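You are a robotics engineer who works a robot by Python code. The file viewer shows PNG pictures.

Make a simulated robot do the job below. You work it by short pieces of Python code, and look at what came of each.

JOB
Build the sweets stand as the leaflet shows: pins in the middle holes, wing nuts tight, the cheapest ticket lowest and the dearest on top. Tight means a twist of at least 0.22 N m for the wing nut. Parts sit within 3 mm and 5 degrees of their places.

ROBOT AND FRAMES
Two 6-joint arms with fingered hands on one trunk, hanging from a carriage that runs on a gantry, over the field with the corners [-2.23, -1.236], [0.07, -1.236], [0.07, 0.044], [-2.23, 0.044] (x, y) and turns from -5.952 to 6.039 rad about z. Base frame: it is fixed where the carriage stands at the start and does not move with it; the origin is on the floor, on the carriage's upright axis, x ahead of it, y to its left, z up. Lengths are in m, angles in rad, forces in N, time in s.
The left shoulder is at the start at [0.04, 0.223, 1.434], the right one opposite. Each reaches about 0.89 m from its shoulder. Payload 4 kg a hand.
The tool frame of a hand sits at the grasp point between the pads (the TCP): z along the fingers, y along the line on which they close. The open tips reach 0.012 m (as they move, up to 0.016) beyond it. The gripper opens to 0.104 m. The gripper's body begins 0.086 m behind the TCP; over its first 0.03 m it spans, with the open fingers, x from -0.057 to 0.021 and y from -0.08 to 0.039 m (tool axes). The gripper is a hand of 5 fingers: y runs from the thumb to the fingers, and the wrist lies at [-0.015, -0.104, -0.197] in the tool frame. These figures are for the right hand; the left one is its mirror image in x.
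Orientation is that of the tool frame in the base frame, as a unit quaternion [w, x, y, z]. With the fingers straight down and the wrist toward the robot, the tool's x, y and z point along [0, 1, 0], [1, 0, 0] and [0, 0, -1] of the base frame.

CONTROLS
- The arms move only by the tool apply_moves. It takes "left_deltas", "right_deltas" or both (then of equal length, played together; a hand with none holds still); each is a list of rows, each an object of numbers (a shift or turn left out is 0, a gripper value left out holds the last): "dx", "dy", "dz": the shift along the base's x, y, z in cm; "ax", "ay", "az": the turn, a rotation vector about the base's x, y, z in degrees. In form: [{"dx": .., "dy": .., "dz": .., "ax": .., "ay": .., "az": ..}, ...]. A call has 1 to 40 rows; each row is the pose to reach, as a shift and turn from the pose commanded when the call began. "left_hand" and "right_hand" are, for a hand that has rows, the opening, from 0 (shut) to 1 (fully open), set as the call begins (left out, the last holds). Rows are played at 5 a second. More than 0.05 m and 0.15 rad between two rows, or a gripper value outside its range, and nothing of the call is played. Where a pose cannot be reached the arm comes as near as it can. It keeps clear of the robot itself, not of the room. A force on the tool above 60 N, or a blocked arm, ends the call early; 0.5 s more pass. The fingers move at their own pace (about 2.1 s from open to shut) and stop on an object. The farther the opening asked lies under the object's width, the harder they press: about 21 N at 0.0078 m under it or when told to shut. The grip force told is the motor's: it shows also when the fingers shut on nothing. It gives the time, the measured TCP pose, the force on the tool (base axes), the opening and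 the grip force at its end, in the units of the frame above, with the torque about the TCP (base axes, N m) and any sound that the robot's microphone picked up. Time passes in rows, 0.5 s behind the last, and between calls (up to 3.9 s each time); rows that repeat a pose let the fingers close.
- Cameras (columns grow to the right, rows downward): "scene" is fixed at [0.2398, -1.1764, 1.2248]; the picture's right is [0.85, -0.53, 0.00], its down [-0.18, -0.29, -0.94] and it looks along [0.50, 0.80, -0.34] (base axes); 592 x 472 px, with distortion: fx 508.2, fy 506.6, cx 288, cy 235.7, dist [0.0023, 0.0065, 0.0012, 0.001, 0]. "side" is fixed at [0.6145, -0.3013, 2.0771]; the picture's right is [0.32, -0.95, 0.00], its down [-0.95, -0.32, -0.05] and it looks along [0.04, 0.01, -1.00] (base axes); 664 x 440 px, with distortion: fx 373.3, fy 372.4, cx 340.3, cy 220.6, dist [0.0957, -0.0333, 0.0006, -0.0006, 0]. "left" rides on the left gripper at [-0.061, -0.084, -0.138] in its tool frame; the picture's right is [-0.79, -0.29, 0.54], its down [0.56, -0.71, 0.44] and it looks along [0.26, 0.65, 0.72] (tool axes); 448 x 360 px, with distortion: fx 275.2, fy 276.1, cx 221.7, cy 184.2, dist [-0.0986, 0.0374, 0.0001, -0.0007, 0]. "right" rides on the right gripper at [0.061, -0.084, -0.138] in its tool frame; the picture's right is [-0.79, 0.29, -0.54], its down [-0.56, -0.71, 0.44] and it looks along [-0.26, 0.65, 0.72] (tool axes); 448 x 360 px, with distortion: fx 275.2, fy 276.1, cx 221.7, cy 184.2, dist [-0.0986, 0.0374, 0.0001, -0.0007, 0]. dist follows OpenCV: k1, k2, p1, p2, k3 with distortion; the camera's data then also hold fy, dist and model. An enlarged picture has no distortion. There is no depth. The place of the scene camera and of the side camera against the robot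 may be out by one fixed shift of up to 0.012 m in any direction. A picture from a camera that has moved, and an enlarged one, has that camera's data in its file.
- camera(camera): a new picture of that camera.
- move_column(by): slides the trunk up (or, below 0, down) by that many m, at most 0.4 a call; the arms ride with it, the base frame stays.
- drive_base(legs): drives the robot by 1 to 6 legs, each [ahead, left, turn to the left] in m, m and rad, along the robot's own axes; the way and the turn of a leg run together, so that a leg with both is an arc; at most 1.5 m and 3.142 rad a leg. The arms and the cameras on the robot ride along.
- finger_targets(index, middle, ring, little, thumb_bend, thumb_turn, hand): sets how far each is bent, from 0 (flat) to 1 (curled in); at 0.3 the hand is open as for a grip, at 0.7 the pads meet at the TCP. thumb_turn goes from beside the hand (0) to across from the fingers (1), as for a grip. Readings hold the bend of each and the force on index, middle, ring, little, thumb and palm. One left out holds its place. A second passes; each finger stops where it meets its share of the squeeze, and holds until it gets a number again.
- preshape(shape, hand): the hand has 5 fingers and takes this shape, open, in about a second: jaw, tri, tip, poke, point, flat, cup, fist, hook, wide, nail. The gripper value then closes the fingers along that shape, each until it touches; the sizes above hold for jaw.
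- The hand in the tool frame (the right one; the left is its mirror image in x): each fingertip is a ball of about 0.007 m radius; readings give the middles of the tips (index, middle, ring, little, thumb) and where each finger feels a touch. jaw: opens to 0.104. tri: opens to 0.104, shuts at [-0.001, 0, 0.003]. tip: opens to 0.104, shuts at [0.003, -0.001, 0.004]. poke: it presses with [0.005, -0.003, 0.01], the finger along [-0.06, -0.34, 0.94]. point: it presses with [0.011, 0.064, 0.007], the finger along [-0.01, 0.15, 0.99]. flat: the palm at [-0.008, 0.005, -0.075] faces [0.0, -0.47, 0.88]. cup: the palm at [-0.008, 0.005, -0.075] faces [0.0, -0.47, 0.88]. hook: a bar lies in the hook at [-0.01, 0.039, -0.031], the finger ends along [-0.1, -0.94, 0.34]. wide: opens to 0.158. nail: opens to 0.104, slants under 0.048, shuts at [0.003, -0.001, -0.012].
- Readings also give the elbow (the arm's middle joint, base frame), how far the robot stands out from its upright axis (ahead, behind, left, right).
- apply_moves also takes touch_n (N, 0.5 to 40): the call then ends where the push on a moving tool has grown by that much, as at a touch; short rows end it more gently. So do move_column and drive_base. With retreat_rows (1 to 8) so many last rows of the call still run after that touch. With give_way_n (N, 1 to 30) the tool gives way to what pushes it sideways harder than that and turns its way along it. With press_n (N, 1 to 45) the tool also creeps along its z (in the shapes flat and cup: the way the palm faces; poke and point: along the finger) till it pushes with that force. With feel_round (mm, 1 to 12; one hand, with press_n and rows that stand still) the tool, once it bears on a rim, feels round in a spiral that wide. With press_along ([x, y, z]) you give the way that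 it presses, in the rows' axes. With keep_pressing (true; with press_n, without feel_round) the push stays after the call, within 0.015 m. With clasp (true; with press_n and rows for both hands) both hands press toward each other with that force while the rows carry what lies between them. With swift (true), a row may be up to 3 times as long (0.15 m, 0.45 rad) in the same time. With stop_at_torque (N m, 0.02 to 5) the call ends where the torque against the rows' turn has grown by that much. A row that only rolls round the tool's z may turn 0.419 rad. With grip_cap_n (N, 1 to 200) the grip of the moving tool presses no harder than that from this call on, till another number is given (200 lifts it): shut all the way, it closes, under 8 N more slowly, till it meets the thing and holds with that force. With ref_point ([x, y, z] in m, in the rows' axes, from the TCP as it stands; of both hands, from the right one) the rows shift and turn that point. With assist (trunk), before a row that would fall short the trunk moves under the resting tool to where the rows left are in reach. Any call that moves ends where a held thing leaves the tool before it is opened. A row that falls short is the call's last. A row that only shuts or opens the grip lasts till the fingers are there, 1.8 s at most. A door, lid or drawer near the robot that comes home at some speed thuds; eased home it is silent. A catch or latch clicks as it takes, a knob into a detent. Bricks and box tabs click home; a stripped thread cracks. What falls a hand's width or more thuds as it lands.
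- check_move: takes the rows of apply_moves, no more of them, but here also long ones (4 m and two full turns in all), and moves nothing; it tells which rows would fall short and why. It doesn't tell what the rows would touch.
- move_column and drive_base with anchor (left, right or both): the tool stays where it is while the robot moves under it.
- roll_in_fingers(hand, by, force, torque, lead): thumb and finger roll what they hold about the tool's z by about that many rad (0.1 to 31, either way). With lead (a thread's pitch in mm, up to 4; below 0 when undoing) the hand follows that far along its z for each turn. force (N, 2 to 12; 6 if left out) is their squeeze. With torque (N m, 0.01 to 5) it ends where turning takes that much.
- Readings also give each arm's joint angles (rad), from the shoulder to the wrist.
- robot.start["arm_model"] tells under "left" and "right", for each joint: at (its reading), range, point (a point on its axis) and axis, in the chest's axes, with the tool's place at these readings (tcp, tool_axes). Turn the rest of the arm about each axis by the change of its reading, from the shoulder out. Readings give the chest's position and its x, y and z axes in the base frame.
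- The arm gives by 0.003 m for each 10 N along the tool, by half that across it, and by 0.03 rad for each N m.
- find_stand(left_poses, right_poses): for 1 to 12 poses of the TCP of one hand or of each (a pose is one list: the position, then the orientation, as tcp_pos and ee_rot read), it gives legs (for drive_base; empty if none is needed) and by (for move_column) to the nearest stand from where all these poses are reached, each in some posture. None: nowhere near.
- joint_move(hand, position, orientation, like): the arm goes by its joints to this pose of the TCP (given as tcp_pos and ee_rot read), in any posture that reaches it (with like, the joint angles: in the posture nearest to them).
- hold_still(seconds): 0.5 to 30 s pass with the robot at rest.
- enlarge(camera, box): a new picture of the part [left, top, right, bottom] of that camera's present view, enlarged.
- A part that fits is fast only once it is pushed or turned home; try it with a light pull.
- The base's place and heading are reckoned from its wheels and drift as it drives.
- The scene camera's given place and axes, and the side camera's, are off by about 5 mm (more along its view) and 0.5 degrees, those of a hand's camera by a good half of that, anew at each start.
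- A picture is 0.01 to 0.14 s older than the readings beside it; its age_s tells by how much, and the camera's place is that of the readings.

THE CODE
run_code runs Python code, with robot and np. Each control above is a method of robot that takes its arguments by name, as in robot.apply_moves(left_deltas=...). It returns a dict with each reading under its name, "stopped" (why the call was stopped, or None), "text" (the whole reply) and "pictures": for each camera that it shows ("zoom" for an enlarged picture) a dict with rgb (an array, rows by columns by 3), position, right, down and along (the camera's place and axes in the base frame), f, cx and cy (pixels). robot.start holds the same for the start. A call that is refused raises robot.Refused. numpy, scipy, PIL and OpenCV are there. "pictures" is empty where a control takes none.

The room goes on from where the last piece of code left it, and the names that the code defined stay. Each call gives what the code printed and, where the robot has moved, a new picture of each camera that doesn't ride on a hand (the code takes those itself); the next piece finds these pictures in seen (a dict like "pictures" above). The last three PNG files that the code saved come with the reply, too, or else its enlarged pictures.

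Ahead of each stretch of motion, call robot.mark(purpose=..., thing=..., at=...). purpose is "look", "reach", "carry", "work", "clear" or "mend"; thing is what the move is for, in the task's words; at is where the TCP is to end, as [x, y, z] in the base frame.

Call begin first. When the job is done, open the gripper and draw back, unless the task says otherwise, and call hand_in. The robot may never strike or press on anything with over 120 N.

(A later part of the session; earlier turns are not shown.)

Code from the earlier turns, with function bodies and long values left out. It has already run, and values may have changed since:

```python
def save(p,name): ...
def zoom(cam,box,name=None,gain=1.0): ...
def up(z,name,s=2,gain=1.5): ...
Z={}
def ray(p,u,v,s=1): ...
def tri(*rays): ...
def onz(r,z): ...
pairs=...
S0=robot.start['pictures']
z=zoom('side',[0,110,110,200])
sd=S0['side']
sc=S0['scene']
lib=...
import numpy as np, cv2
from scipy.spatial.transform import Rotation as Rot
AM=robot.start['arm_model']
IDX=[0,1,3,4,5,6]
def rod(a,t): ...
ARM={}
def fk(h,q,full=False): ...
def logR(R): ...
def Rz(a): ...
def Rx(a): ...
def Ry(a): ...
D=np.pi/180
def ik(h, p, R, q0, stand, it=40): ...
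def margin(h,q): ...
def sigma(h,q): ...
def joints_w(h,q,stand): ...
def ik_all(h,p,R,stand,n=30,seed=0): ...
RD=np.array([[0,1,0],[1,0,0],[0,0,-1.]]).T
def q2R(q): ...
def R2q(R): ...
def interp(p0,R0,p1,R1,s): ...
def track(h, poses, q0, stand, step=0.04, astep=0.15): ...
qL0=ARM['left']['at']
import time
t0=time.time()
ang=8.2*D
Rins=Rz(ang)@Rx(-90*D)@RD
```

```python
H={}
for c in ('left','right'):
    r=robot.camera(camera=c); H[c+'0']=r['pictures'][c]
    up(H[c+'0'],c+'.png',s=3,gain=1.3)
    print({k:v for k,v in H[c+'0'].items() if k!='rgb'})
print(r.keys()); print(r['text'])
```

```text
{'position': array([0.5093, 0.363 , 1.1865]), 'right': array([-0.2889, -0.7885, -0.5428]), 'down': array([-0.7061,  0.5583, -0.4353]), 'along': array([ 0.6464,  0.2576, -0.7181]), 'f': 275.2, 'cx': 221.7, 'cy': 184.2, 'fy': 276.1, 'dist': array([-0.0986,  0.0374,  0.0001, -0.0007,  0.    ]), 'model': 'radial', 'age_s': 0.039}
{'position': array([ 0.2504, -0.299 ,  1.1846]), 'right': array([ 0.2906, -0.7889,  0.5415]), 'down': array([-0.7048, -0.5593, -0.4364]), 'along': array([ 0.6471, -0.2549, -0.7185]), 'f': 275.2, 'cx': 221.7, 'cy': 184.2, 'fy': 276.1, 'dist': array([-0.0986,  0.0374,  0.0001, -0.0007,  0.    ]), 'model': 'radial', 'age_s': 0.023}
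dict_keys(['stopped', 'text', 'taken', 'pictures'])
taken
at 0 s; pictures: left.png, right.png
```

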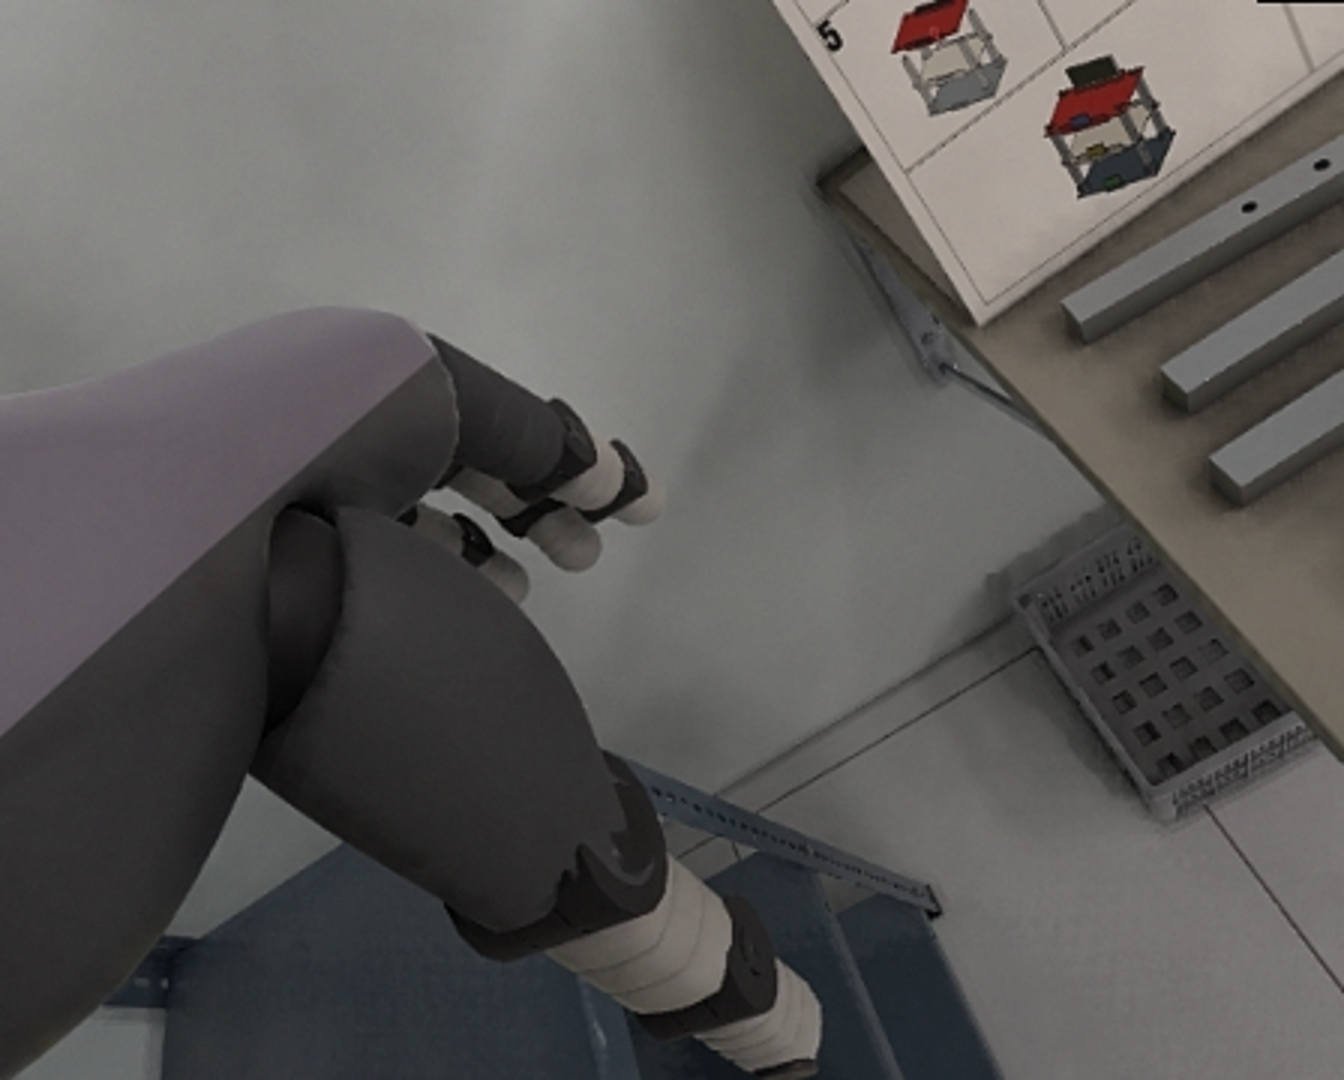

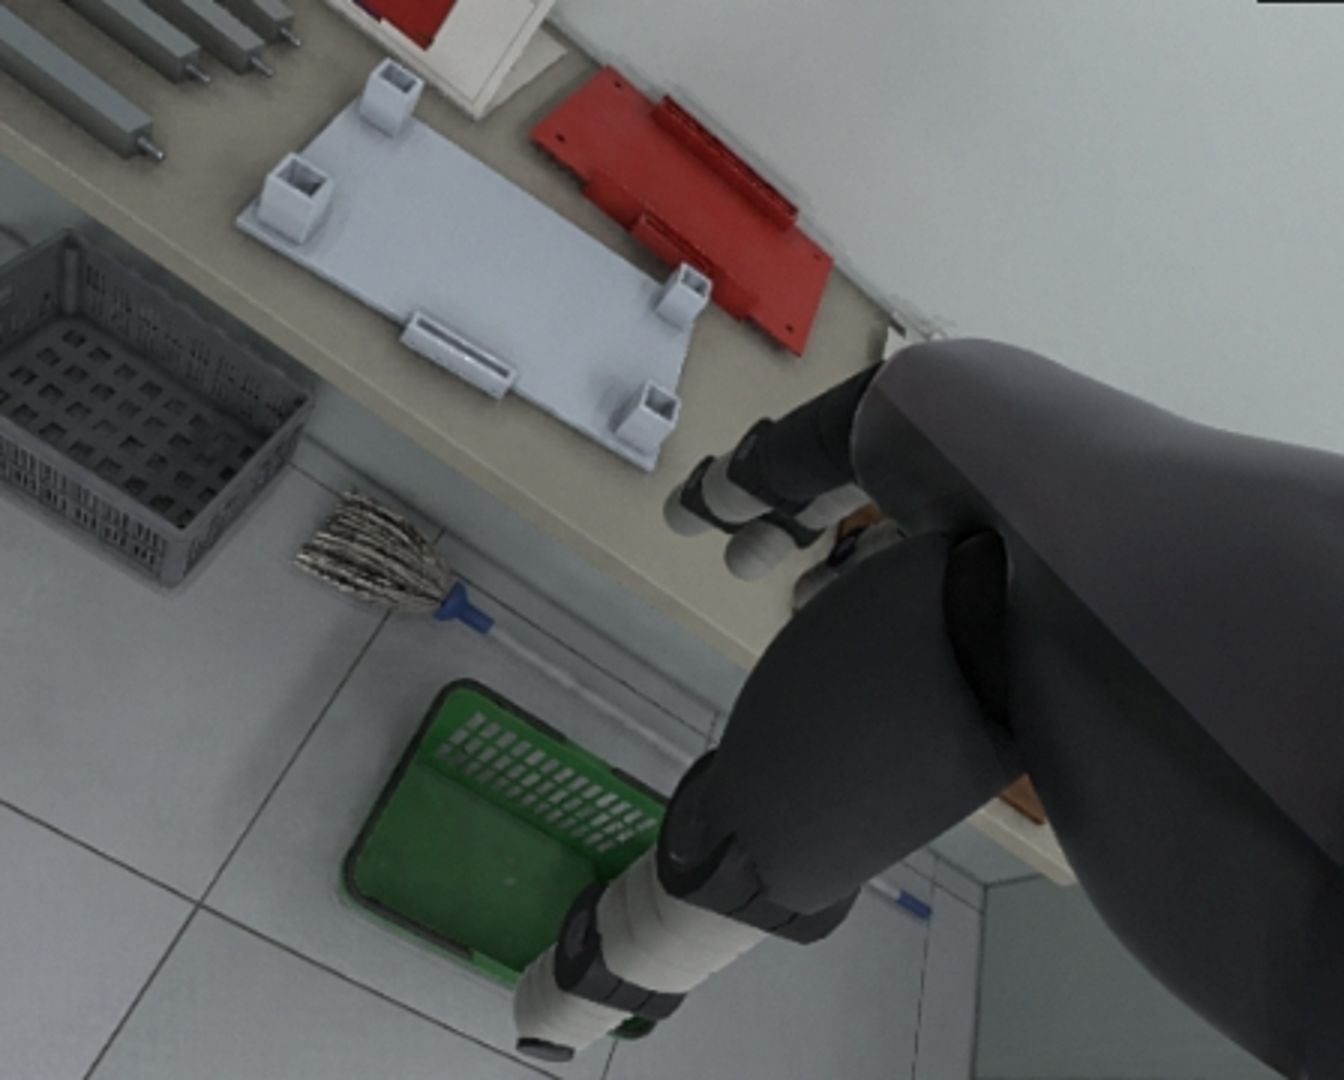

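```python
lib2 = r'''
from PIL import Image
from scipy.optimize import least_squares
from scipy.ndimage import map_coordinates, gaussian_filter
CAL={c:np.zeros(6) for c in ('scene','side','left','right')}
def camof(p,cal=None):
    cal=CAL if cal is None else cal
    R=np.array([p['right'],p['down'],p['along']],float).T
    U,_,Vt=np.linalg.svd(R); R=U@Vt
    c=cal[p['cam']]
    o=np.array(p['position'],float)+R@c[:3]
    R=R@Rot.from_rotvec(c[3:]).as_matrix()
    if p['cam'] in ('left','right'):
        off=cal.get('off%d'%p.get('stand',0))
        if off is not None:
            P0=np.array([0.7,-0.3,0]); Rr=Rz(off[2]); o=Rr@(o-P0)+P0+np.array([off[0],off[1],0]); R=Rr@R
    return o,R
def proj(p,X,cal=None):
    o,R=camof(p,cal); Y=(np.asarray(X,float)-o)@R
    x=Y[...,0]/Y[...,2]; y=Y[...,1]/Y[...,2]
    if p.get('dist') is not None:
        k1,k2,p1,p2,k3=p['dist']; r2=x*x+y*y; f=1+k1*r2+k2*r2*r2+k3*r2**3
        x,y=x*f+2*p1*x*y+p2*(r2+2*x*x), y*f+p1*(r2+2*y*y)+2*p2*x*y
    return np.stack([p['f']*x+p['cx'],p.get('fy',p['f'])*y+p['cy']],-1)
def ray(p,u,v,s=1,cal=None):
    u=(u+0.5)/s-0.5; v=(v+0.5)/s-0.5
    if p.get('dist') is not None:
        K=np.array([[p['f'],0,p['cx']],[0,p.get('fy',p['f']),p['cy']],[0,0,1]])
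        x,y=cv2.undistortPoints(np.array([[[u,v]]],float),K,np.array(p['dist'],float))[0,0]
    else:
        x=(u-p['cx'])/p['f']; y=(v-p['cy'])/p['f']
    o,R=camof(p,cal); d=R@np.array([x,y,1.]); return o,d/np.linalg.norm(d)
STAND=[0]
def shot(cam):
    p=robot.camera(camera=cam)['pictures'][cam]; p['cam']=cam; p['stand']=STAND[0]; return p
def zoom(cam,box):
    p=robot.enlarge(camera=cam,box=[int(round(b)) for b in box])['pictures']['zoom']; p['cam']=cam; p['stand']=STAND[0]; return p
SZ=dict(scene=(592,472),side=(664,440),left=(448,360),right=(448,360))
def zoomat(cam,X,k=6,full=None):
    if full is None: full=FULL[cam] if cam in FULL else shot(cam)
    u,v=proj(full,np.array(X,float)); W,Hh=SZ[cam]; w=W/k; h=Hh/k
    l=np.clip(u-w/2,0,W-w); t=np.clip(v-h/2,0,Hh-h)
    return zoom(cam,[l,t,l+w,t+h])
def box_edges(lo,hi,which='all'):
    E=[]; x=[lo[0],hi[0]]; y=[lo[1],hi[1]]; z=[lo[2],hi[2]]
    for k,zz in enumerate(z):
        if which=='all' or ('t' in which and k==1) or ('b' in which and k==0):
            for a in x: E.append([[a,y[0],zz],[a,y[1],zz]])
            for b in y: E.append([[x[0],b,zz],[x[1],b,zz]])
    if which=='all' or 'v' in which:
        for a in x:
            for b in y: E.append([[a,b,z[0]],[a,b,z[1]]])
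    return E
def circ_edges(c,r,ax=2,n=12):
    t=np.linspace(0,2*np.pi,n+1); P=np.zeros((n+1,3)); i,j=[(1,2),(2,0),(0,1)][ax]
    rr=r*(1+1/np.cos(np.pi/n))/2
    P[:,i]=rr*np.cos(t); P[:,j]=rr*np.sin(t); P+=np.array(c)
    return [[P[k].tolist(),P[k+1].tolist()] for k in range(n)]
class Part:
    def __init__(s,E,B,R=None,t=None):
        s.R=np.eye(3) if R is None else R; s.t=np.zeros(3) if t is None else np.array(t,float)
        s.E=np.array(E,float).reshape(-1,2,3)@s.R.T+s.t; s.B=B
def hidden(parts,o,X,eps=0.0004):
    hid=np.zeros(len(X),bool)
    for P in parts:
        ol=(o-P.t)@P.R; Xl=(X-P.t)@P.R; d=Xl-ol; d[np.abs(d)<1e-12]=1e-12
        for lo,hi in P.B:
            lo=np.array(lo)+eps; hi=np.array(hi)-eps
            t1=(lo-ol)/d; t2=(hi-ol)/d
            tn=np.minimum(t1,t2).max(1); tf=np.maximum(t1,t2).min(1)
            hid|=(tn<tf)&(tn<1)&(tf>0)
    return hid
def samples(p,parts,cal=None,sp=5,occ=()):
    E=np.concatenate([P.E for P in parts]); o,R=camof(p,cal)
    A=proj(p,E[:,0],cal); Bq=proj(p,E[:,1],cal); L=np.linalg.norm(A-Bq,axis=1)
    ii=[];ss=[]
    for k in range(len(E)):
        if (E[k,0]-o)@R[:,2]<0.02 or (E[k,1]-o)@R[:,2]<0.02: continue
        n=int(min(max(1,L[k]/sp),60))
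        ii+= [k]*n; ss+=list((np.arange(n)+0.5)/n*0.9+0.05)
    ii=np.array(ii,int); ss=np.array(ss)
    X=E[ii,0]+(E[ii,1]-E[ii,0])*ss[:,None]
    uv=proj(p,X,cal); h,w=p['rgb'].shape[:2]
    ok=(uv[:,0]>6)&(uv[:,0]<w-7)&(uv[:,1]>6)&(uv[:,1]<h-7)&~hidden(list(parts)+list(occ),o,X)
    if p.get('mask') is not None:
        ok&=~p['mask'][np.clip(uv[:,1].astype(int),0,h-1),np.clip(uv[:,0].astype(int),0,w-1)]
    t=(Bq-A)[ii]; t/=np.linalg.norm(t,axis=1)[:,None]+1e-9
    return ii[ok],ss[ok],uv[ok],t[ok]
def measure(p,uv,t,rad,thr=1.2):
    if 'sm' not in p: p['sm']=[gaussian_filter(p['rgb'][...,c].astype(float),0.7) for c in range(3)]
    n=np.stack([-t[:,1],t[:,0]],1); s=np.arange(-rad-0.5,rad+0.51,0.25)
    prof=0
    for a in (-2,-1,0,1,2):
        P=uv[:,None,:]+n[:,None,:]*s[None,:,None]+a*t[:,None,:]
        prof=prof+np.stack([map_coordinates(im,[P[...,1],P[...,0]],order=1,mode='nearest') for im in p['sm']],-1)/5
    g=np.linalg.norm(prof[:,4:]-prof[:,:-4],axis=-1)/np.sqrt(3); sg=s[2:-2]
    pk=np.zeros_like(g,bool); pk[:,1:-1]=(g[:,1:-1]>=g[:,:-2])&(g[:,1:-1]>g[:,2:])
    score=np.where(pk,g**0.7*np.exp(-0.5*(sg/(rad*0.7))**2),0)
    k=score.argmax(1); r=np.arange(len(k)); kk=np.clip(k,1,g.shape[1]-2)
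    a,b,c=g[r,kk-1],g[r,kk],g[r,kk+1]; dd=0.5*(a-c)/np.where(np.abs(a-2*b+c)>1e-9,a-2*b+c,-1)
    off=sg[kk]+np.clip(dd,-1,1)*0.25
    ok=(score.max(1)>0)&(b>thr)
    return uv+n*off[:,None],n,ok,b
def fit(model,x0,pics,sig,rads=(8,4,2.5,2),calf=None,occ=(),verbose=True,extra=None,sp=5,mu=None):
    # model(x)->parts ; x dict; sig dict of prior sigmas for the free names
    names=list(sig); x=dict(x0); mu=dict(x0) if mu is None else mu; sg=np.array([sig[n] for n in names]); m0=np.array([mu[n] for n in names],float)
    for rad in rads:
        parts=model(x); cal=calf(x) if calf else None; M=[]
        for p in pics:
            ii,ss,uv,t=samples(p,parts,cal,sp,occ)
            if len(ii)==0: continue
            q,n,ok,b=measure(p,uv,t,rad)
            w=np.clip(b[ok]/6,0.3,1)*p.get('w',1.0)
            M.append((p,ii[ok],ss[ok],q[ok],n[ok],w))
        def res(v,split=False):
            xx=dict(x); xx.update(zip(names,m0+v*sg)); E=np.concatenate([P.E for P in model(xx)]); cal=calf(xx) if calf else None
            out=[]
            for p,ii,ss,q,n,w in M:
                X=E[ii,0]+(E[ii,1]-E[ii,0])*ss[:,None]
                r=((proj(p,X,cal)-q)*n).sum(1)
                if split: out.append(r); continue
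                c=max(0.5,rad/4); out.append(w*np.sign(r)*c*np.sqrt(np.log1p((r/c)**2))/1.5)
            if split: return out
            out.append(v)
            if extra: out.append(extra(xx))
            return np.concatenate(out)
        v0=(np.array([x[n] for n in names])-m0)/sg
        sol=least_squares(res,v0,method='lm',max_nfev=12*(len(v0)+1),diff_step=None)
        x.update(zip(names,m0+sol.x*sg))
    C=np.linalg.inv(sol.jac.T@sol.jac); sd=dict(zip(names,np.sqrt(np.diag(C))*sg))
    if verbose:
        print('  '.join('%s n=%d med=%.2f'%(m[0]['cam'],len(r),np.median(np.abs(r)) if len(r) else -1) for m,r in zip(M,res(sol.x,True))))
        print('  '.join('%s=%.4f(%.4f)'%(n,x[n],sd[n]) for n in names))
    return x
def draw(p,parts=(),name=None,s=2,gain=1.4,pts=(),occ=(),cal=None,crop=None):
    im=np.clip(p['rgb'].astype(float)*gain,0,255).astype(np.uint8)
    im=cv2.resize(im,None,fx=s,fy=s,interpolation=cv2.INTER_CUBIC)
    if len(parts):
        ii,ss,uv,t=samples(p,parts,cal,3,occ)
        for u,v in (uv+0.5)*s-0.5: cv2.circle(im,(int(round(u*8)),int(round(v*8))),6,(0,255,0),-1,cv2.LINE_AA,3)
    for X in pts:
        u,v=(proj(p,np.array(X),cal)+0.5)*s-0.5
        cv2.drawMarker(im,(int(round(u)),int(round(v))),(255,0,255),cv2.MARKER_CROSS,14,1)
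    if crop is not None: im=im[crop[1]:crop[3],crop[0]:crop[2]]
    if name: Image.fromarray(im).save(name)
    return im
def tile(ims,name,cols=2):
    h=max(i.shape[0] for i in ims); w=max(i.shape[1] for i in ims); rows=(len(ims)+cols-1)//cols
    out=np.zeros((h*rows,w*cols,3),np.uint8)
    for k,i in enumerate(ims): out[(k//cols)*h:(k//cols)*h+i.shape[0],(k%cols)*w:(k%cols)*w+i.shape[1]]=i
    Image.fromarray(out).save(name)
'''
open('lib2.py','w').write(lib2); exec(lib2)
FULL={}
for c in ('scene','side'):
    FULL[c]=dict(robot.start['pictures'][c]); FULL[c]['cam']=c
for k,p in Z.items(): p['cam']=k.split('_')[0]
H['left0']['cam']='left'; H['right0']['cam']='right'
# post dims
a=onz(ray(Z['side_posts'],315,571,2),0.8256); b=onz(ray(Z['side_posts'],898,772,2),0.8256); print(a,b,np.linalg.norm(a-b))
for u,v in [(525,643),(603,671),(682,698),(321,548),(307,592),(904,750),(892,796)]: print(onz(ray(Z['side_posts'],u,v,2),0.8256))
for nm,(e0,e1) in dict(p2=((307,395),(894,581)),p3=((380,286),(960,493)),p4=((417,127),(975,383))).items():
    print(nm,onz(ray(Z['side_posts'],*e0,2),0.826),onz(ray(Z['side_posts'],*e1,2),0.826))
zs=[zoomat('side',[0.6243,-0.1318,0.847],12),zoomat('scene',[0.6598,-0.3773,0.835],12)]
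draw(zs[0],name='a.png'); draw(zs[1],name='b.png'); print(zs[0]['f'],zs[1]['f'])
```

```text
[0.6065 0.2102 0.8256] [ 0.6048 -0.0486  0.8256] 0.2587869304166001
[0.606  0.1168 0.8256]
[0.6053 0.082  0.8256]
[0.6052 0.047  0.8256]
[0.6164 0.211  0.8256]
[0.5971 0.2104 0.8256]
[ 0.6143 -0.048   0.8256]
[ 0.5945 -0.0495  0.8256]
p2 [0.6753 0.2381 0.826 ] [ 0.6798 -0.0209  0.826 ]
p3 [0.7285 0.2245 0.826 ] [ 0.7236 -0.035   0.826 ]
p4 [0.7972 0.2324 0.826 ] [ 0.7695 -0.0258  0.826 ]
4437.3 6020.8
at 0 s; pictures: a.png, b.png
```

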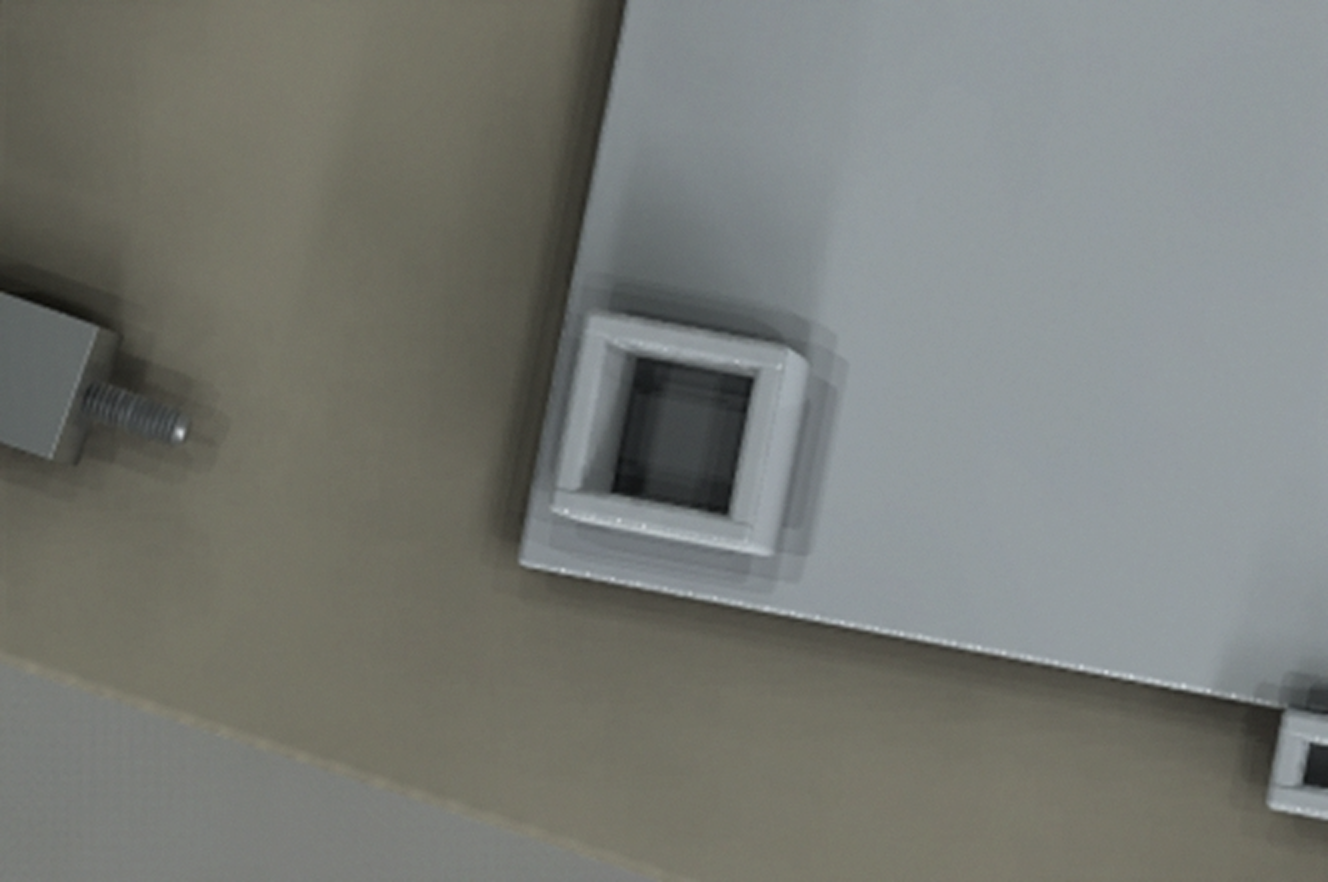

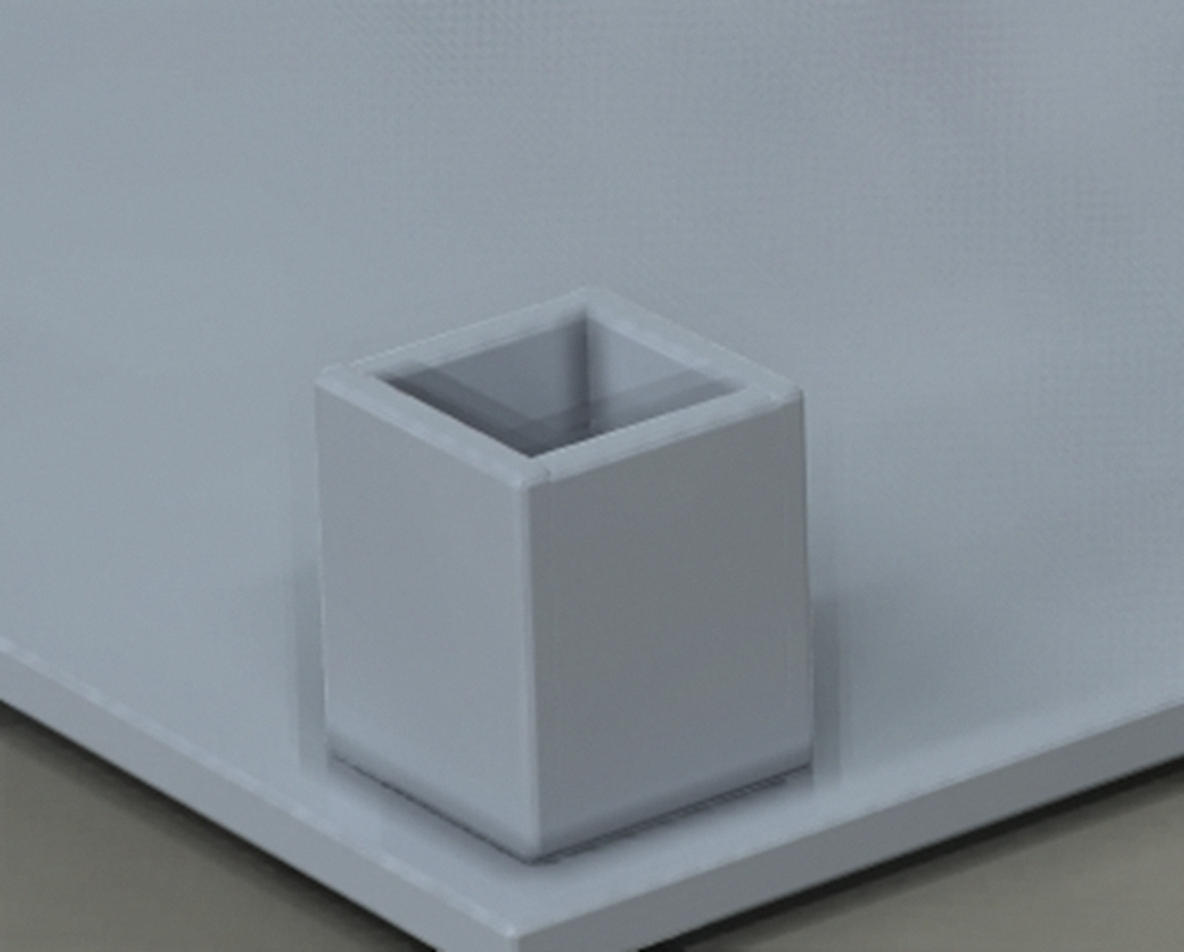

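```python
lib3=r'''
DIM=dict(px=0.07,py=0.125,bx=0.092,by=0.147,bt=0.005,sh=0.036,si=0.0105,so=0.0145,hl=0.035,hd=0.014,hh=0.014,hw=0.003,
 pl=0.26,pw=0.01,pr=0.0035,stl=0.014,
 rx=0.092,ry=0.146,rt=0.002,fl=0.086,fu=0.015,fd=0.014,ft=0.003,rhr=0.0045,sx=0.07,sl=0.085,sw=0.007,shh=0.018,
 wx=0.092,wy=0.136,nw=0.0115,nd=0.114)
def holder(x1,z0,d):
    x0=x1-d['hd']; w=d['hw']; z1=z0+d['hh']; L=d['hl']
    E=box_edges([x0,-L,z0],[x1,L,z1],'tv')+box_edges([x0+w,-L+w,z0],[x1-w,L-w,z1],'t')
    B=[([x0,-L,z0],[x0+w,L,z1]),([x1-w,-L,z0],[x1,L,z1]),([x0,-L,z0],[x1,-L+w,z1]),([x0,L-w,z0],[x1,L,z1])]
    return E,B
def base_part(d,R,t):
    lo=[-d['bx'],-d['by'],0]; hi=[d['bx'],d['by'],d['bt']]
    E=box_edges(lo,hi); B=[(lo,hi)]; z0=d['bt']; z1=z0+d['sh']; so=d['so']; si=d['si']
    for a in (-d['px'],d['px']):
        for b in (-d['py'],d['py']):
            E+=box_edges([a-so,b-so,z0],[a+so,b+so,z1])+box_edges([a-si,b-si,z0],[a+si,b+si,z1],'tb')
            B+=[([a-so,b-so,z0],[a-si,b+so,z1]),([a+si,b-so,z0],[a+so,b+so,z1]),([a-so,b-so,z0],[a+so,b-si,z1]),([a-so,b+si,z0],[a+so,b+so,z1])]
    e,b=holder(-d['bx'],d['bt'],d)
    return Part(E+e,B+b,R,t)
def post_part(d,R,t,holes=True):
    # local z along the post from its foot, holes along local y
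    w=d['pw']; lo=[-w,-w,0]; hi=[w,w,d['pl']]; E=box_edges(lo,hi)
    if holes:
        for z in (-0.035,0,0.035):
            for s in (-1,1): E+=circ_edges([0,s*w,d['pl']/2+z],d['pr'],1,8)
    return Part(E,[(lo,hi),([-.003,-.003,d['pl']],[.003,.003,d['pl']+d['stl']])],R,t)
def flanges(d,X):
    E=[];B=[]
    for s in (-1,1):
        a,b=sorted([s*X,s*(X-d['ft'])]); lo=[a,-d['fl'],-d['fd']]; hi=[b,d['fl'],d['rt']+d['fu']]
        E+=box_edges(lo,hi); B.append((lo,hi))
    e,b=holder(-X,d['rt'],d)
    return E+e,B+b
def red_part(d,R,t):
    # origin: middle of the plate's underside
    lo=[-d['rx'],-d['ry'],0]; hi=[d['rx'],d['ry'],d['rt']]; E=box_edges(lo,hi,'t'); B=[(lo,hi)]
    for a in (-d['px'],d['px']):
        for b in (-d['py'],d['py']): E+=circ_edges([a,b,d['rt']],d['rhr'],2,10)
    e,b=flanges(d,d['rx']); E+=e; B+=b
    lo=[d['sx']-d['sw'],-d['sl'],d['rt']]; hi=[d['sx']+d['sw'],d['sl'],d['rt']+d['shh']]; w=d['hw']
    E+=box_edges(lo,hi,'tv')+box_edges([lo[0]+w,lo[1]+w,0],[hi[0]-w,hi[1]-w,hi[2]],'t'); B.append((lo,hi))
    return Part(E,B,R,t)
def white_part(d,R,t):
    X,Y,n,nd,px,z=d['wx'],d['wy'],d['nw'],d['nd'],d['px'],d['rt']
    half=[(-X,Y),(-px-n,Y),(-px-n,nd),(-px+n,nd),(-px+n,Y),(px-n,Y),(px-n,nd),(px+n,nd),(px+n,Y),(X,Y)]
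    P=half+[(-a,-b) for a,b in half]
    E=[[[*P[i],z],[*P[(i+1)%len(P)],z]] for i in range(len(P))]
    B=[([-X,-nd,0],[X,nd,z]),([-px+n,-Y,0],[px-n,Y,z])]
    e,b=flanges(d,X)
    return Part(E+e,B+b,R,t)
def calf(x):
    c=dict(CAL)
    for cam in ('scene','side','left','right'):
        if cam+'0' in x: c[cam]=np.array([x[cam+str(i)] for i in range(6)])
    for k in list(x):
        if k.startswith('off') and k.endswith('_x'): c[k[:-2]]=np.array([x[k],x[k[:-1]+'y'],x[k[:-1]+'a']])
    return c
'''
open('lib3.py','w').write(lib3); exec(lib3)
# point based start for the camera corrections
obs={k:[(Z[a[0]],a[1],a[2],2),(Z[b[0]],b[1],b[2],2)] for k,(a,b) in pairs.items()}
for k,(u,v) in dict(base_FL=(237,219),base_FR=(653,462),sock_FL=(300,176),sock_BL=(398,78),sock_BR=(694,282),sock_FR=(660,400),red_hFL=(560,138),red_hBL=(618,84),red_hBR=(818,256),red_hFR=(791,329)).items():
    obs[k].append((H['right0'],u,v,3))
obs['p4_mid'].append((H['left0'],1322,164,3))
keys=list(obs); X0=np.array([tri(*[ray(*o) for o in obs[k]])[0] for k in keys])
cams=['scene','side','left','right']
sg={'scene':np.r_[[0.008]*3,[0.006]*3],'side':np.r_[[0.008]*3,[0.006]*3],'left':np.r_[[0.002]*3,[0.003]*3],'right':np.r_[[0.002]*3,[0.003]*3]}
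def f(v):
    cal={c:v[6*i:6*i+6] for i,c in enumerate(cams)}; X=v[24:].reshape(-1,3); r=[]
    for k,Xk in zip(keys,X):
        for p,u,vv,s in obs[k]:
            r+=list((proj(p,Xk,cal)-(np.array([u,vv])+0.5)/s+0.5)/0.8)
    for c in cams: r+=list(cal[c]/sg[c])
    zz=dict(zip(keys,X[:,2]))
    for g in (['base_FL','base_FR','base_BR'],['sock_FL','sock_BL','sock_BR','sock_FR'],['p1_mid','p2_mid','p3_mid','p4_mid'],['red_hFL','red_hBL','red_hBR','red_hFR','red_FL','red_FR','red_BR','wh_FR','wh_FR2','wh_BL2'],['rack_FR','rack_FL','rack_BR'],['pin1','pin4']):
        a=np.array([zz[k] for k in g]); r+=list((a-a.mean())/0.0003)
    r.append((zz['p1_mid']-zz['base_FL']-0.015)/0.001)
    return np.array(r)
sol=least_squares(f,np.r_[np.zeros(24),X0.ravel()],loss='soft_l1',x_scale=0.003)
for i,c in enumerate(cams): CAL[c]=sol.x[6*i:6*i+6]; print(c,CAL[c])
PT=dict(zip(keys,sol.x[24:].reshape(-1,3)))
for k in keys: print(k,PT[k])
print(np.abs(sol.fun).max(),np.std(sol.fun))
```

```text
scene [ 0.0054 -0.0035  0.0147 -0.0066  0.0054  0.0049]
side [-0.0014 -0.0003  0.0033  0.0054  0.0044  0.0065]
left [ 0.      0.0017  0.0006 -0.0015 -0.0004  0.001 ]
right [ 0.0026  0.0001 -0.0005  0.0003  0.0009 -0.0001]
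base_FL [ 0.6108 -0.1146  0.8066]
base_FR [ 0.65   -0.405   0.8067]
base_BR [ 0.8312 -0.3807  0.8067]
sock_FL [ 0.6359 -0.1334  0.8417]
sock_BL [ 0.7739 -0.1154  0.8418]
sock_BR [ 0.8071 -0.3619  0.8416]
sock_FR [ 0.6689 -0.3798  0.8415]
p1_mid [0.6162 0.0813 0.8195]
p2_mid [0.6885 0.1081 0.8194]
p3_mid [0.7373 0.0939 0.8194]
p4_mid [0.7951 0.1024 0.8194]
red_hFL [ 0.891  -0.2109  0.8142]
red_hBL [ 1.0312 -0.2117  0.8143]
red_hBR [ 1.0298 -0.4616  0.8143]
red_hFR [ 0.8896 -0.4608  0.8143]
red_FL [ 0.8694 -0.1915  0.8141]
red_FR [ 0.8682 -0.481   0.8141]
red_BR [ 1.0514 -0.4813  0.8142]
wh_FR [ 0.8724 -0.8356  0.8141]
wh_FR2 [ 0.9062 -0.8351  0.8142]
wh_BL2 [ 1.0225 -0.5657  0.8141]
rack_FR [ 0.595  -0.8145  0.8064]
rack_FL [ 0.595  -0.5658  0.8061]
rack_BR [ 0.7992 -0.8145  0.8061]
pin1 [ 0.6746 -0.5987  0.8606]
pin4 [ 0.6744 -0.7792  0.8605]
sign_TL [ 0.782  -0.6111  0.8971]
sign_TR [ 0.7822 -0.7697  0.898 ]
2.6637543366615546 0.5051701119960675
at 0 s; pictures: none, as the robot has not moved
```

```python
P0={}
for n,X in dict(bl=[0.70,-0.13,0.82],br=[0.73,-0.37,0.82],bf=[0.63,-0.26,0.81],rl=[0.96,-0.22,0.82],rr=[0.96,-0.44,0.82],wl=[0.96,-0.6,0.82],wr=[0.96,-0.8,0.82],pl=[0.70,0.19,0.81],pr=[0.70,0.0,0.81]).items():
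    for c in ('side','scene'): P0[c+'_'+n]=zoomat(c,X,6 if c=='side' else 5)
HP={'r1':zoom('right',[60,0,260,160]),'r2':zoom('right',[0,0,112,90]),'r3':zoom('right',[170,10,290,125]),'l1':zoom('left',[340,40,448,175])}
x=dict(DIM); x.update(tz=0.7995,b_x=0.7214,b_y=-0.2476,b_a=7.6*D,r_x=0.9604,r_y=-0.3362,r_a=-0.3*D,w_x=0.964,w_y=-0.70,w_a=0,bt=0.0068,sh=0.035,fd=0.013)
for i,(k,a) in enumerate(zip(['p1_mid','p2_mid','p3_mid','p4_mid'],[-0.4-0.4,1.0-0.4,-1.1-0.4,-6.1-0.4])):
    x['p%d_x'%i],x['p%d_y'%i]=PT[k][:2]; x['p%d_a'%i]=a*D
for c in cams:
    for i in range(6): x[c+str(i)]=CAL[c][i]
def lying(x,i):
    R=Rz(x['p%d_a'%i])@Rx(90*D)
    return R,np.array([x['p%d_x'%i],x['p%d_y'%i],x['tz']+x['pw']])-R[:,2]*x['pl']/2
def scene0(x):
    P=[base_part(x,Rz(x['b_a']),[x['b_x'],x['b_y'],x['tz']]),red_part(x,Rz(x['r_a']),[x['r_x'],x['r_y'],x['tz']+x['fd']]),white_part(x,Rz(x['w_a']),[x['w_x'],x['w_y'],x['tz']+x['fd']])]
    for i in range(4): P.append(post_part(x,*lying(x,i)))
    return P
tile([draw(P0[k],scene0(x),s=1) for k in ['side_bl','side_br','side_rr','side_wr','side_wl','side_pr']],'a.png')
tile([draw(P0[k],scene0(x),s=1) for k in ['scene_bl','scene_br','scene_rr','scene_wr']],'b.png')
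tile([draw(HP[k],scene0(x),s=1) for k in HP],'c.png')
```

```text
at 0 s; pictures: a.png, b.png, c.png
```

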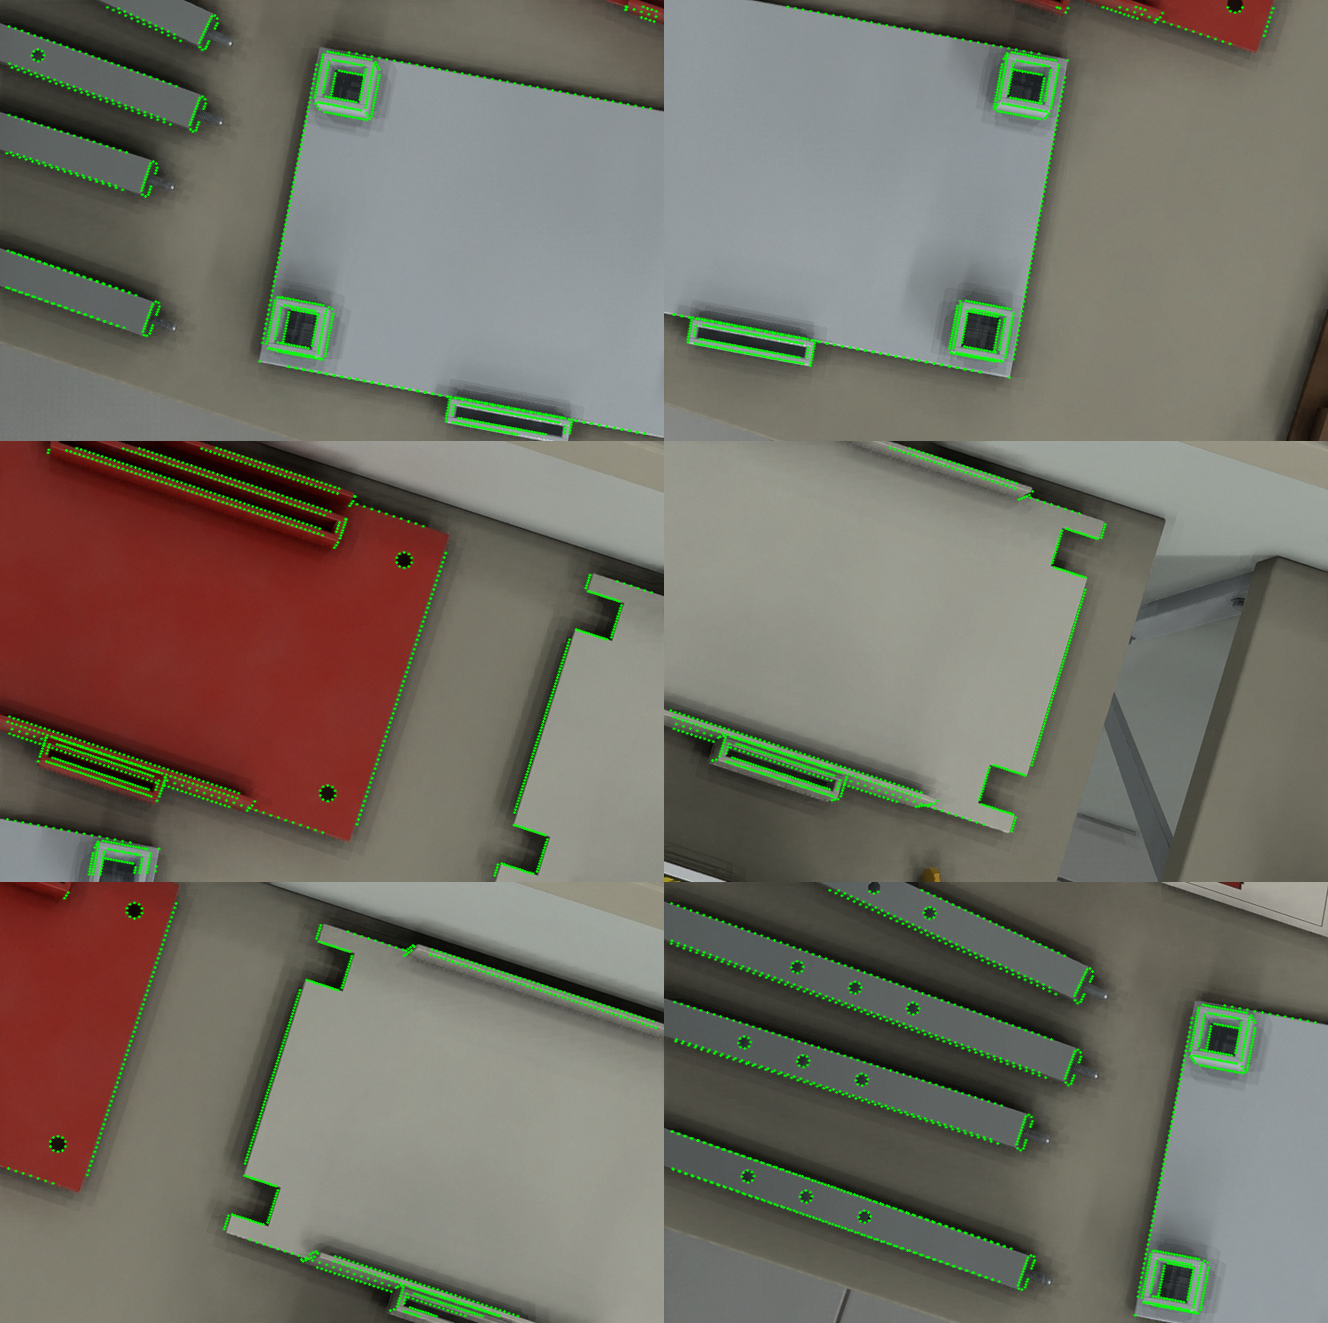

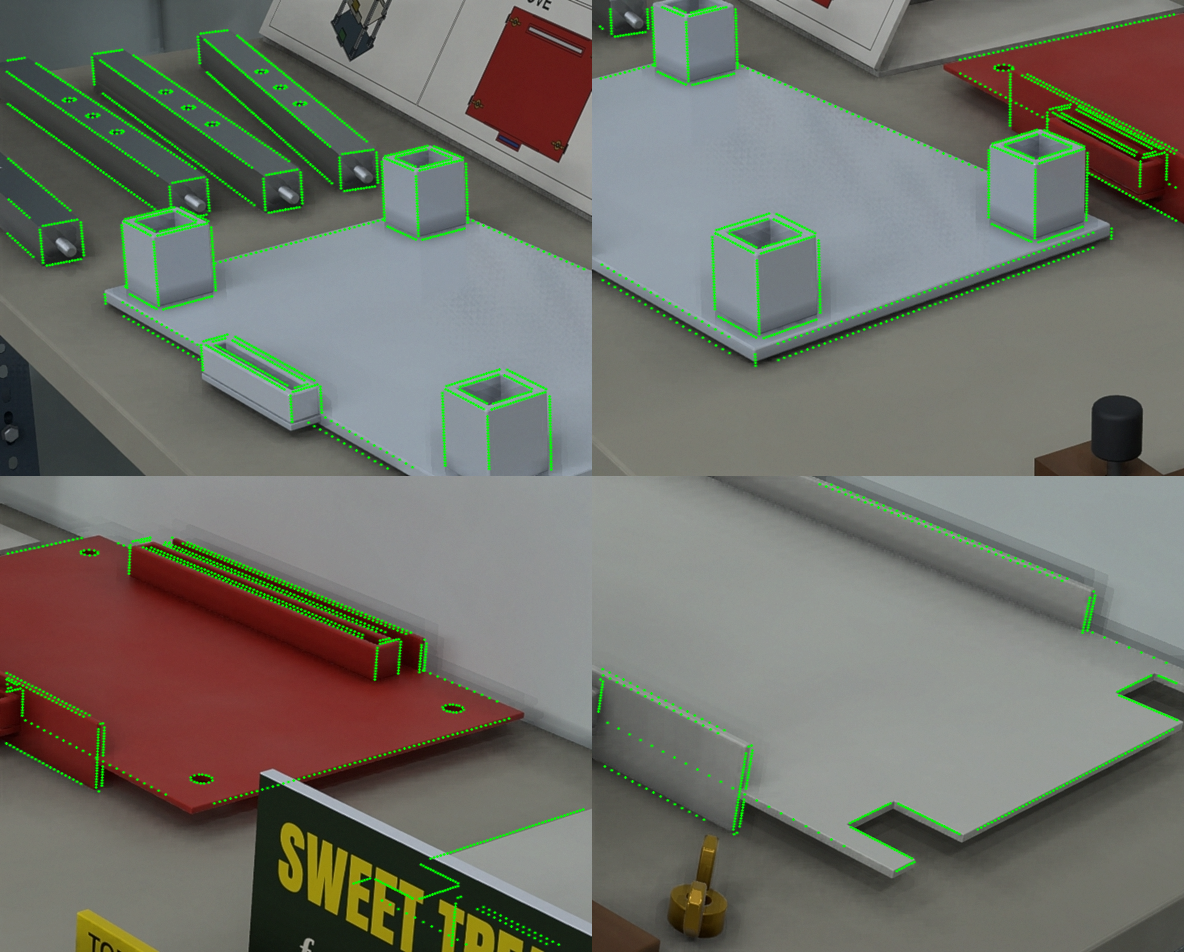

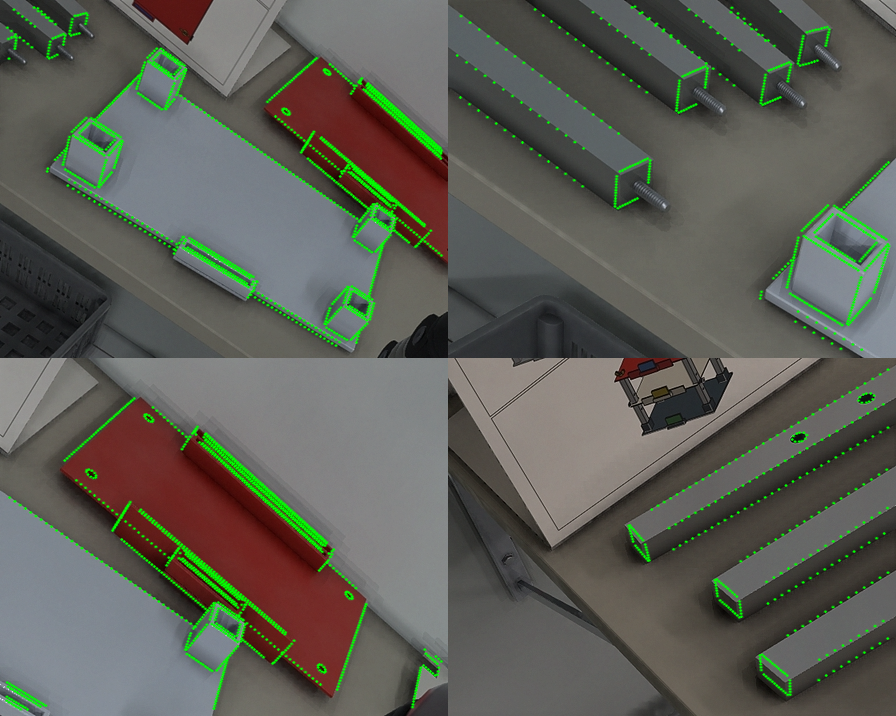

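```python
x['bf']=0.002; x['bt']=0.004; x['fu']=0.014; x['hh']=0.014;x['fx']=0.0
def scene0(x):
    P=[base_part(x,Rz(x['b_a']),[x['b_x'],x['b_y'],x['tz']+x['bf']]),red_part(x,Rz(x['r_a']),[x['r_x'],x['r_y'],x['tz']+x['fd']]),white_part(x,Rz(x['w_a']),[x['w_x'],x['w_y'],x['tz']+x['fd']])]
    for i in range(4): P.append(post_part(x,*lying(x,i)))
    return P
occ=[Part(box_edges([0,0,0],[1,1,1]),[([0.776,-0.775,0.8],[0.789,-0.607,0.902])])]
sig={k:0.001 for k in DIM if k not in('stl',)}; sig.update(bf=0.001,tz=0.005,px=0.0002,py=0.0002,pl=0.0003)
for k in x:
    if k.endswith('_x') or k.endswith('_y'): sig[k]=0.01
    if k.endswith('_a'): sig[k]=0.02
mu=dict(x)
for c in cams:
    for i in range(6): sig[c+str(i)]=sg[c][i]; mu[c+str(i)]=0
t0=time.time()
x1=fit(scene0,x,list(P0.values())+list(HP.values()),sig,rads=(3,2,1.5),calf=calf,occ=occ,mu=mu,sp=8)
print(time.time()-t0)
cal1=calf(x1)
tile([draw(P0[k],scene0(x1),s=1,cal=cal1) for k in ['side_bl','side_br','side_rr','side_wr','side_wl','side_pr']],'a.png')
tile([draw(P0[k],scene0(x1),s=1,cal=cal1) for k in ['scene_bl','scene_br','scene_rr','scene_wr']],'b.png')
```

```text
side n=554 med=0.17  scene n=677 med=0.26  side n=417 med=0.20  scene n=527 med=0.30  side n=398 med=0.22  scene n=493 med=0.35  side n=346 med=0.16  scene n=414 med=0.31  side n=519 med=0.20  scene n=289 med=0.17  side n=310 med=0.15  scene n=208 med=0.20  side n=272 med=0.18  scene n=230 med=0.29  side n=573 med=0.11  scene n=536 med=0.22  side n=740 med=0.18  scene n=671 med=0.25  right n=526 med=0.26  right n=266 med=0.20  right n=430 med=0.28  left n=212 med=0.16
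px=0.0701(0.0001)  py=0.1252(0.0001)  bx=0.0922(0.0001)  by=0.1472(0.0001)  bt=0.0047(0.0001)  sh=0.0340(0.0001)  si=0.0104(0.0001)  so=0.0141(0.0000)  hl=0.0347(0.0001)  hd=0.0144(0.0001)  hh=0.0134(0.0002)  hw=0.0039(0.0001)  pl=0.2599(0.0002)  pw=0.0101(0.0000)  pr=0.0034(0.0001)  rx=0.0923(0.0001)  ry=0.1450(0.0001)  rt=0.0020(0.0007)  fl=0.0849(0.0002)  fu=0.0148(0.0001)  fd=0.0130(0.0007)  ft=0.0030(0.0001)  rhr=0.0043(0.0001)  sx=0.0693(0.0001)  sl=0.0850(0.0003)  sw=0.0076(0.0001)  shh=0.0184(0.0001)  wx=0.0923(0.0001)  wy=0.1352(0.0001)  nw=0.0114(0.0001)  nd=0.1136(0.0002)  bf=0.0029(0.0001)  tz=0.7991(0.0015)  b_x=0.7203(0.0014)  b_y=-0.2470(0.0015)  b_a=0.1339(0.0018)  r_x=0.9598(0.0015)  r_y=-0.3354(0.0016)  r_a=-0.0039(0.0018)  w_x=0.9639(0.0018)  w_y=-0.6999(0.0017)  w_a=0.0019(0.0018)  p0_x=0.6151(0.0014)  p0_y=0.0818(0.0015)  p0_a=-0.0166(0.0019)  p1_x=0.6874(0.0014)  p1_y=0.1087(0.0015)  p1_a=0.0111(0.0018)  p2_x=0.7360(0.0014)  p2_y=0.0944(0.0015)  p2_a=-0.0232(0.0018)  p3_x=0.7939(0.0014)  p3_y=0.1029(0.0015)  p3_a=-0.1134(0.0019)  scene0=0.0064(0.0024)  scene1=-0.0030(0.0015)  scene2=0.0146(0.0018)  scene3=-0.0064(0.0003)  scene4=0.0037(0.0016)  scene5=0.0051(0.0007)  side0=-0.0037(0.0017)  side1=-0.0059(0.0022)  side2=0.0024(0.0017)  side3=0.0006(0.0014)  side4=0.0056(0.0008)  side5=0.0057(0.0017)  left0=0.0021(0.0016)  left1=0.0005(0.0016)  left2=0.0035(0.0015)  left3=-0.0041(0.0025)  left4=0.0019(0.0025)  left5=0.0002(0.0020)  right0=0.0022(0.0015)  right1=0.0000(0.0014)  right2=-0.0043(0.0015)  right3=-0.0009(0.0011)  right4=0.0011(0.0010)  right5=-0.0031(0.0013)
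81.92137026786804
at 0 s; pictures: a.png, b.png
```

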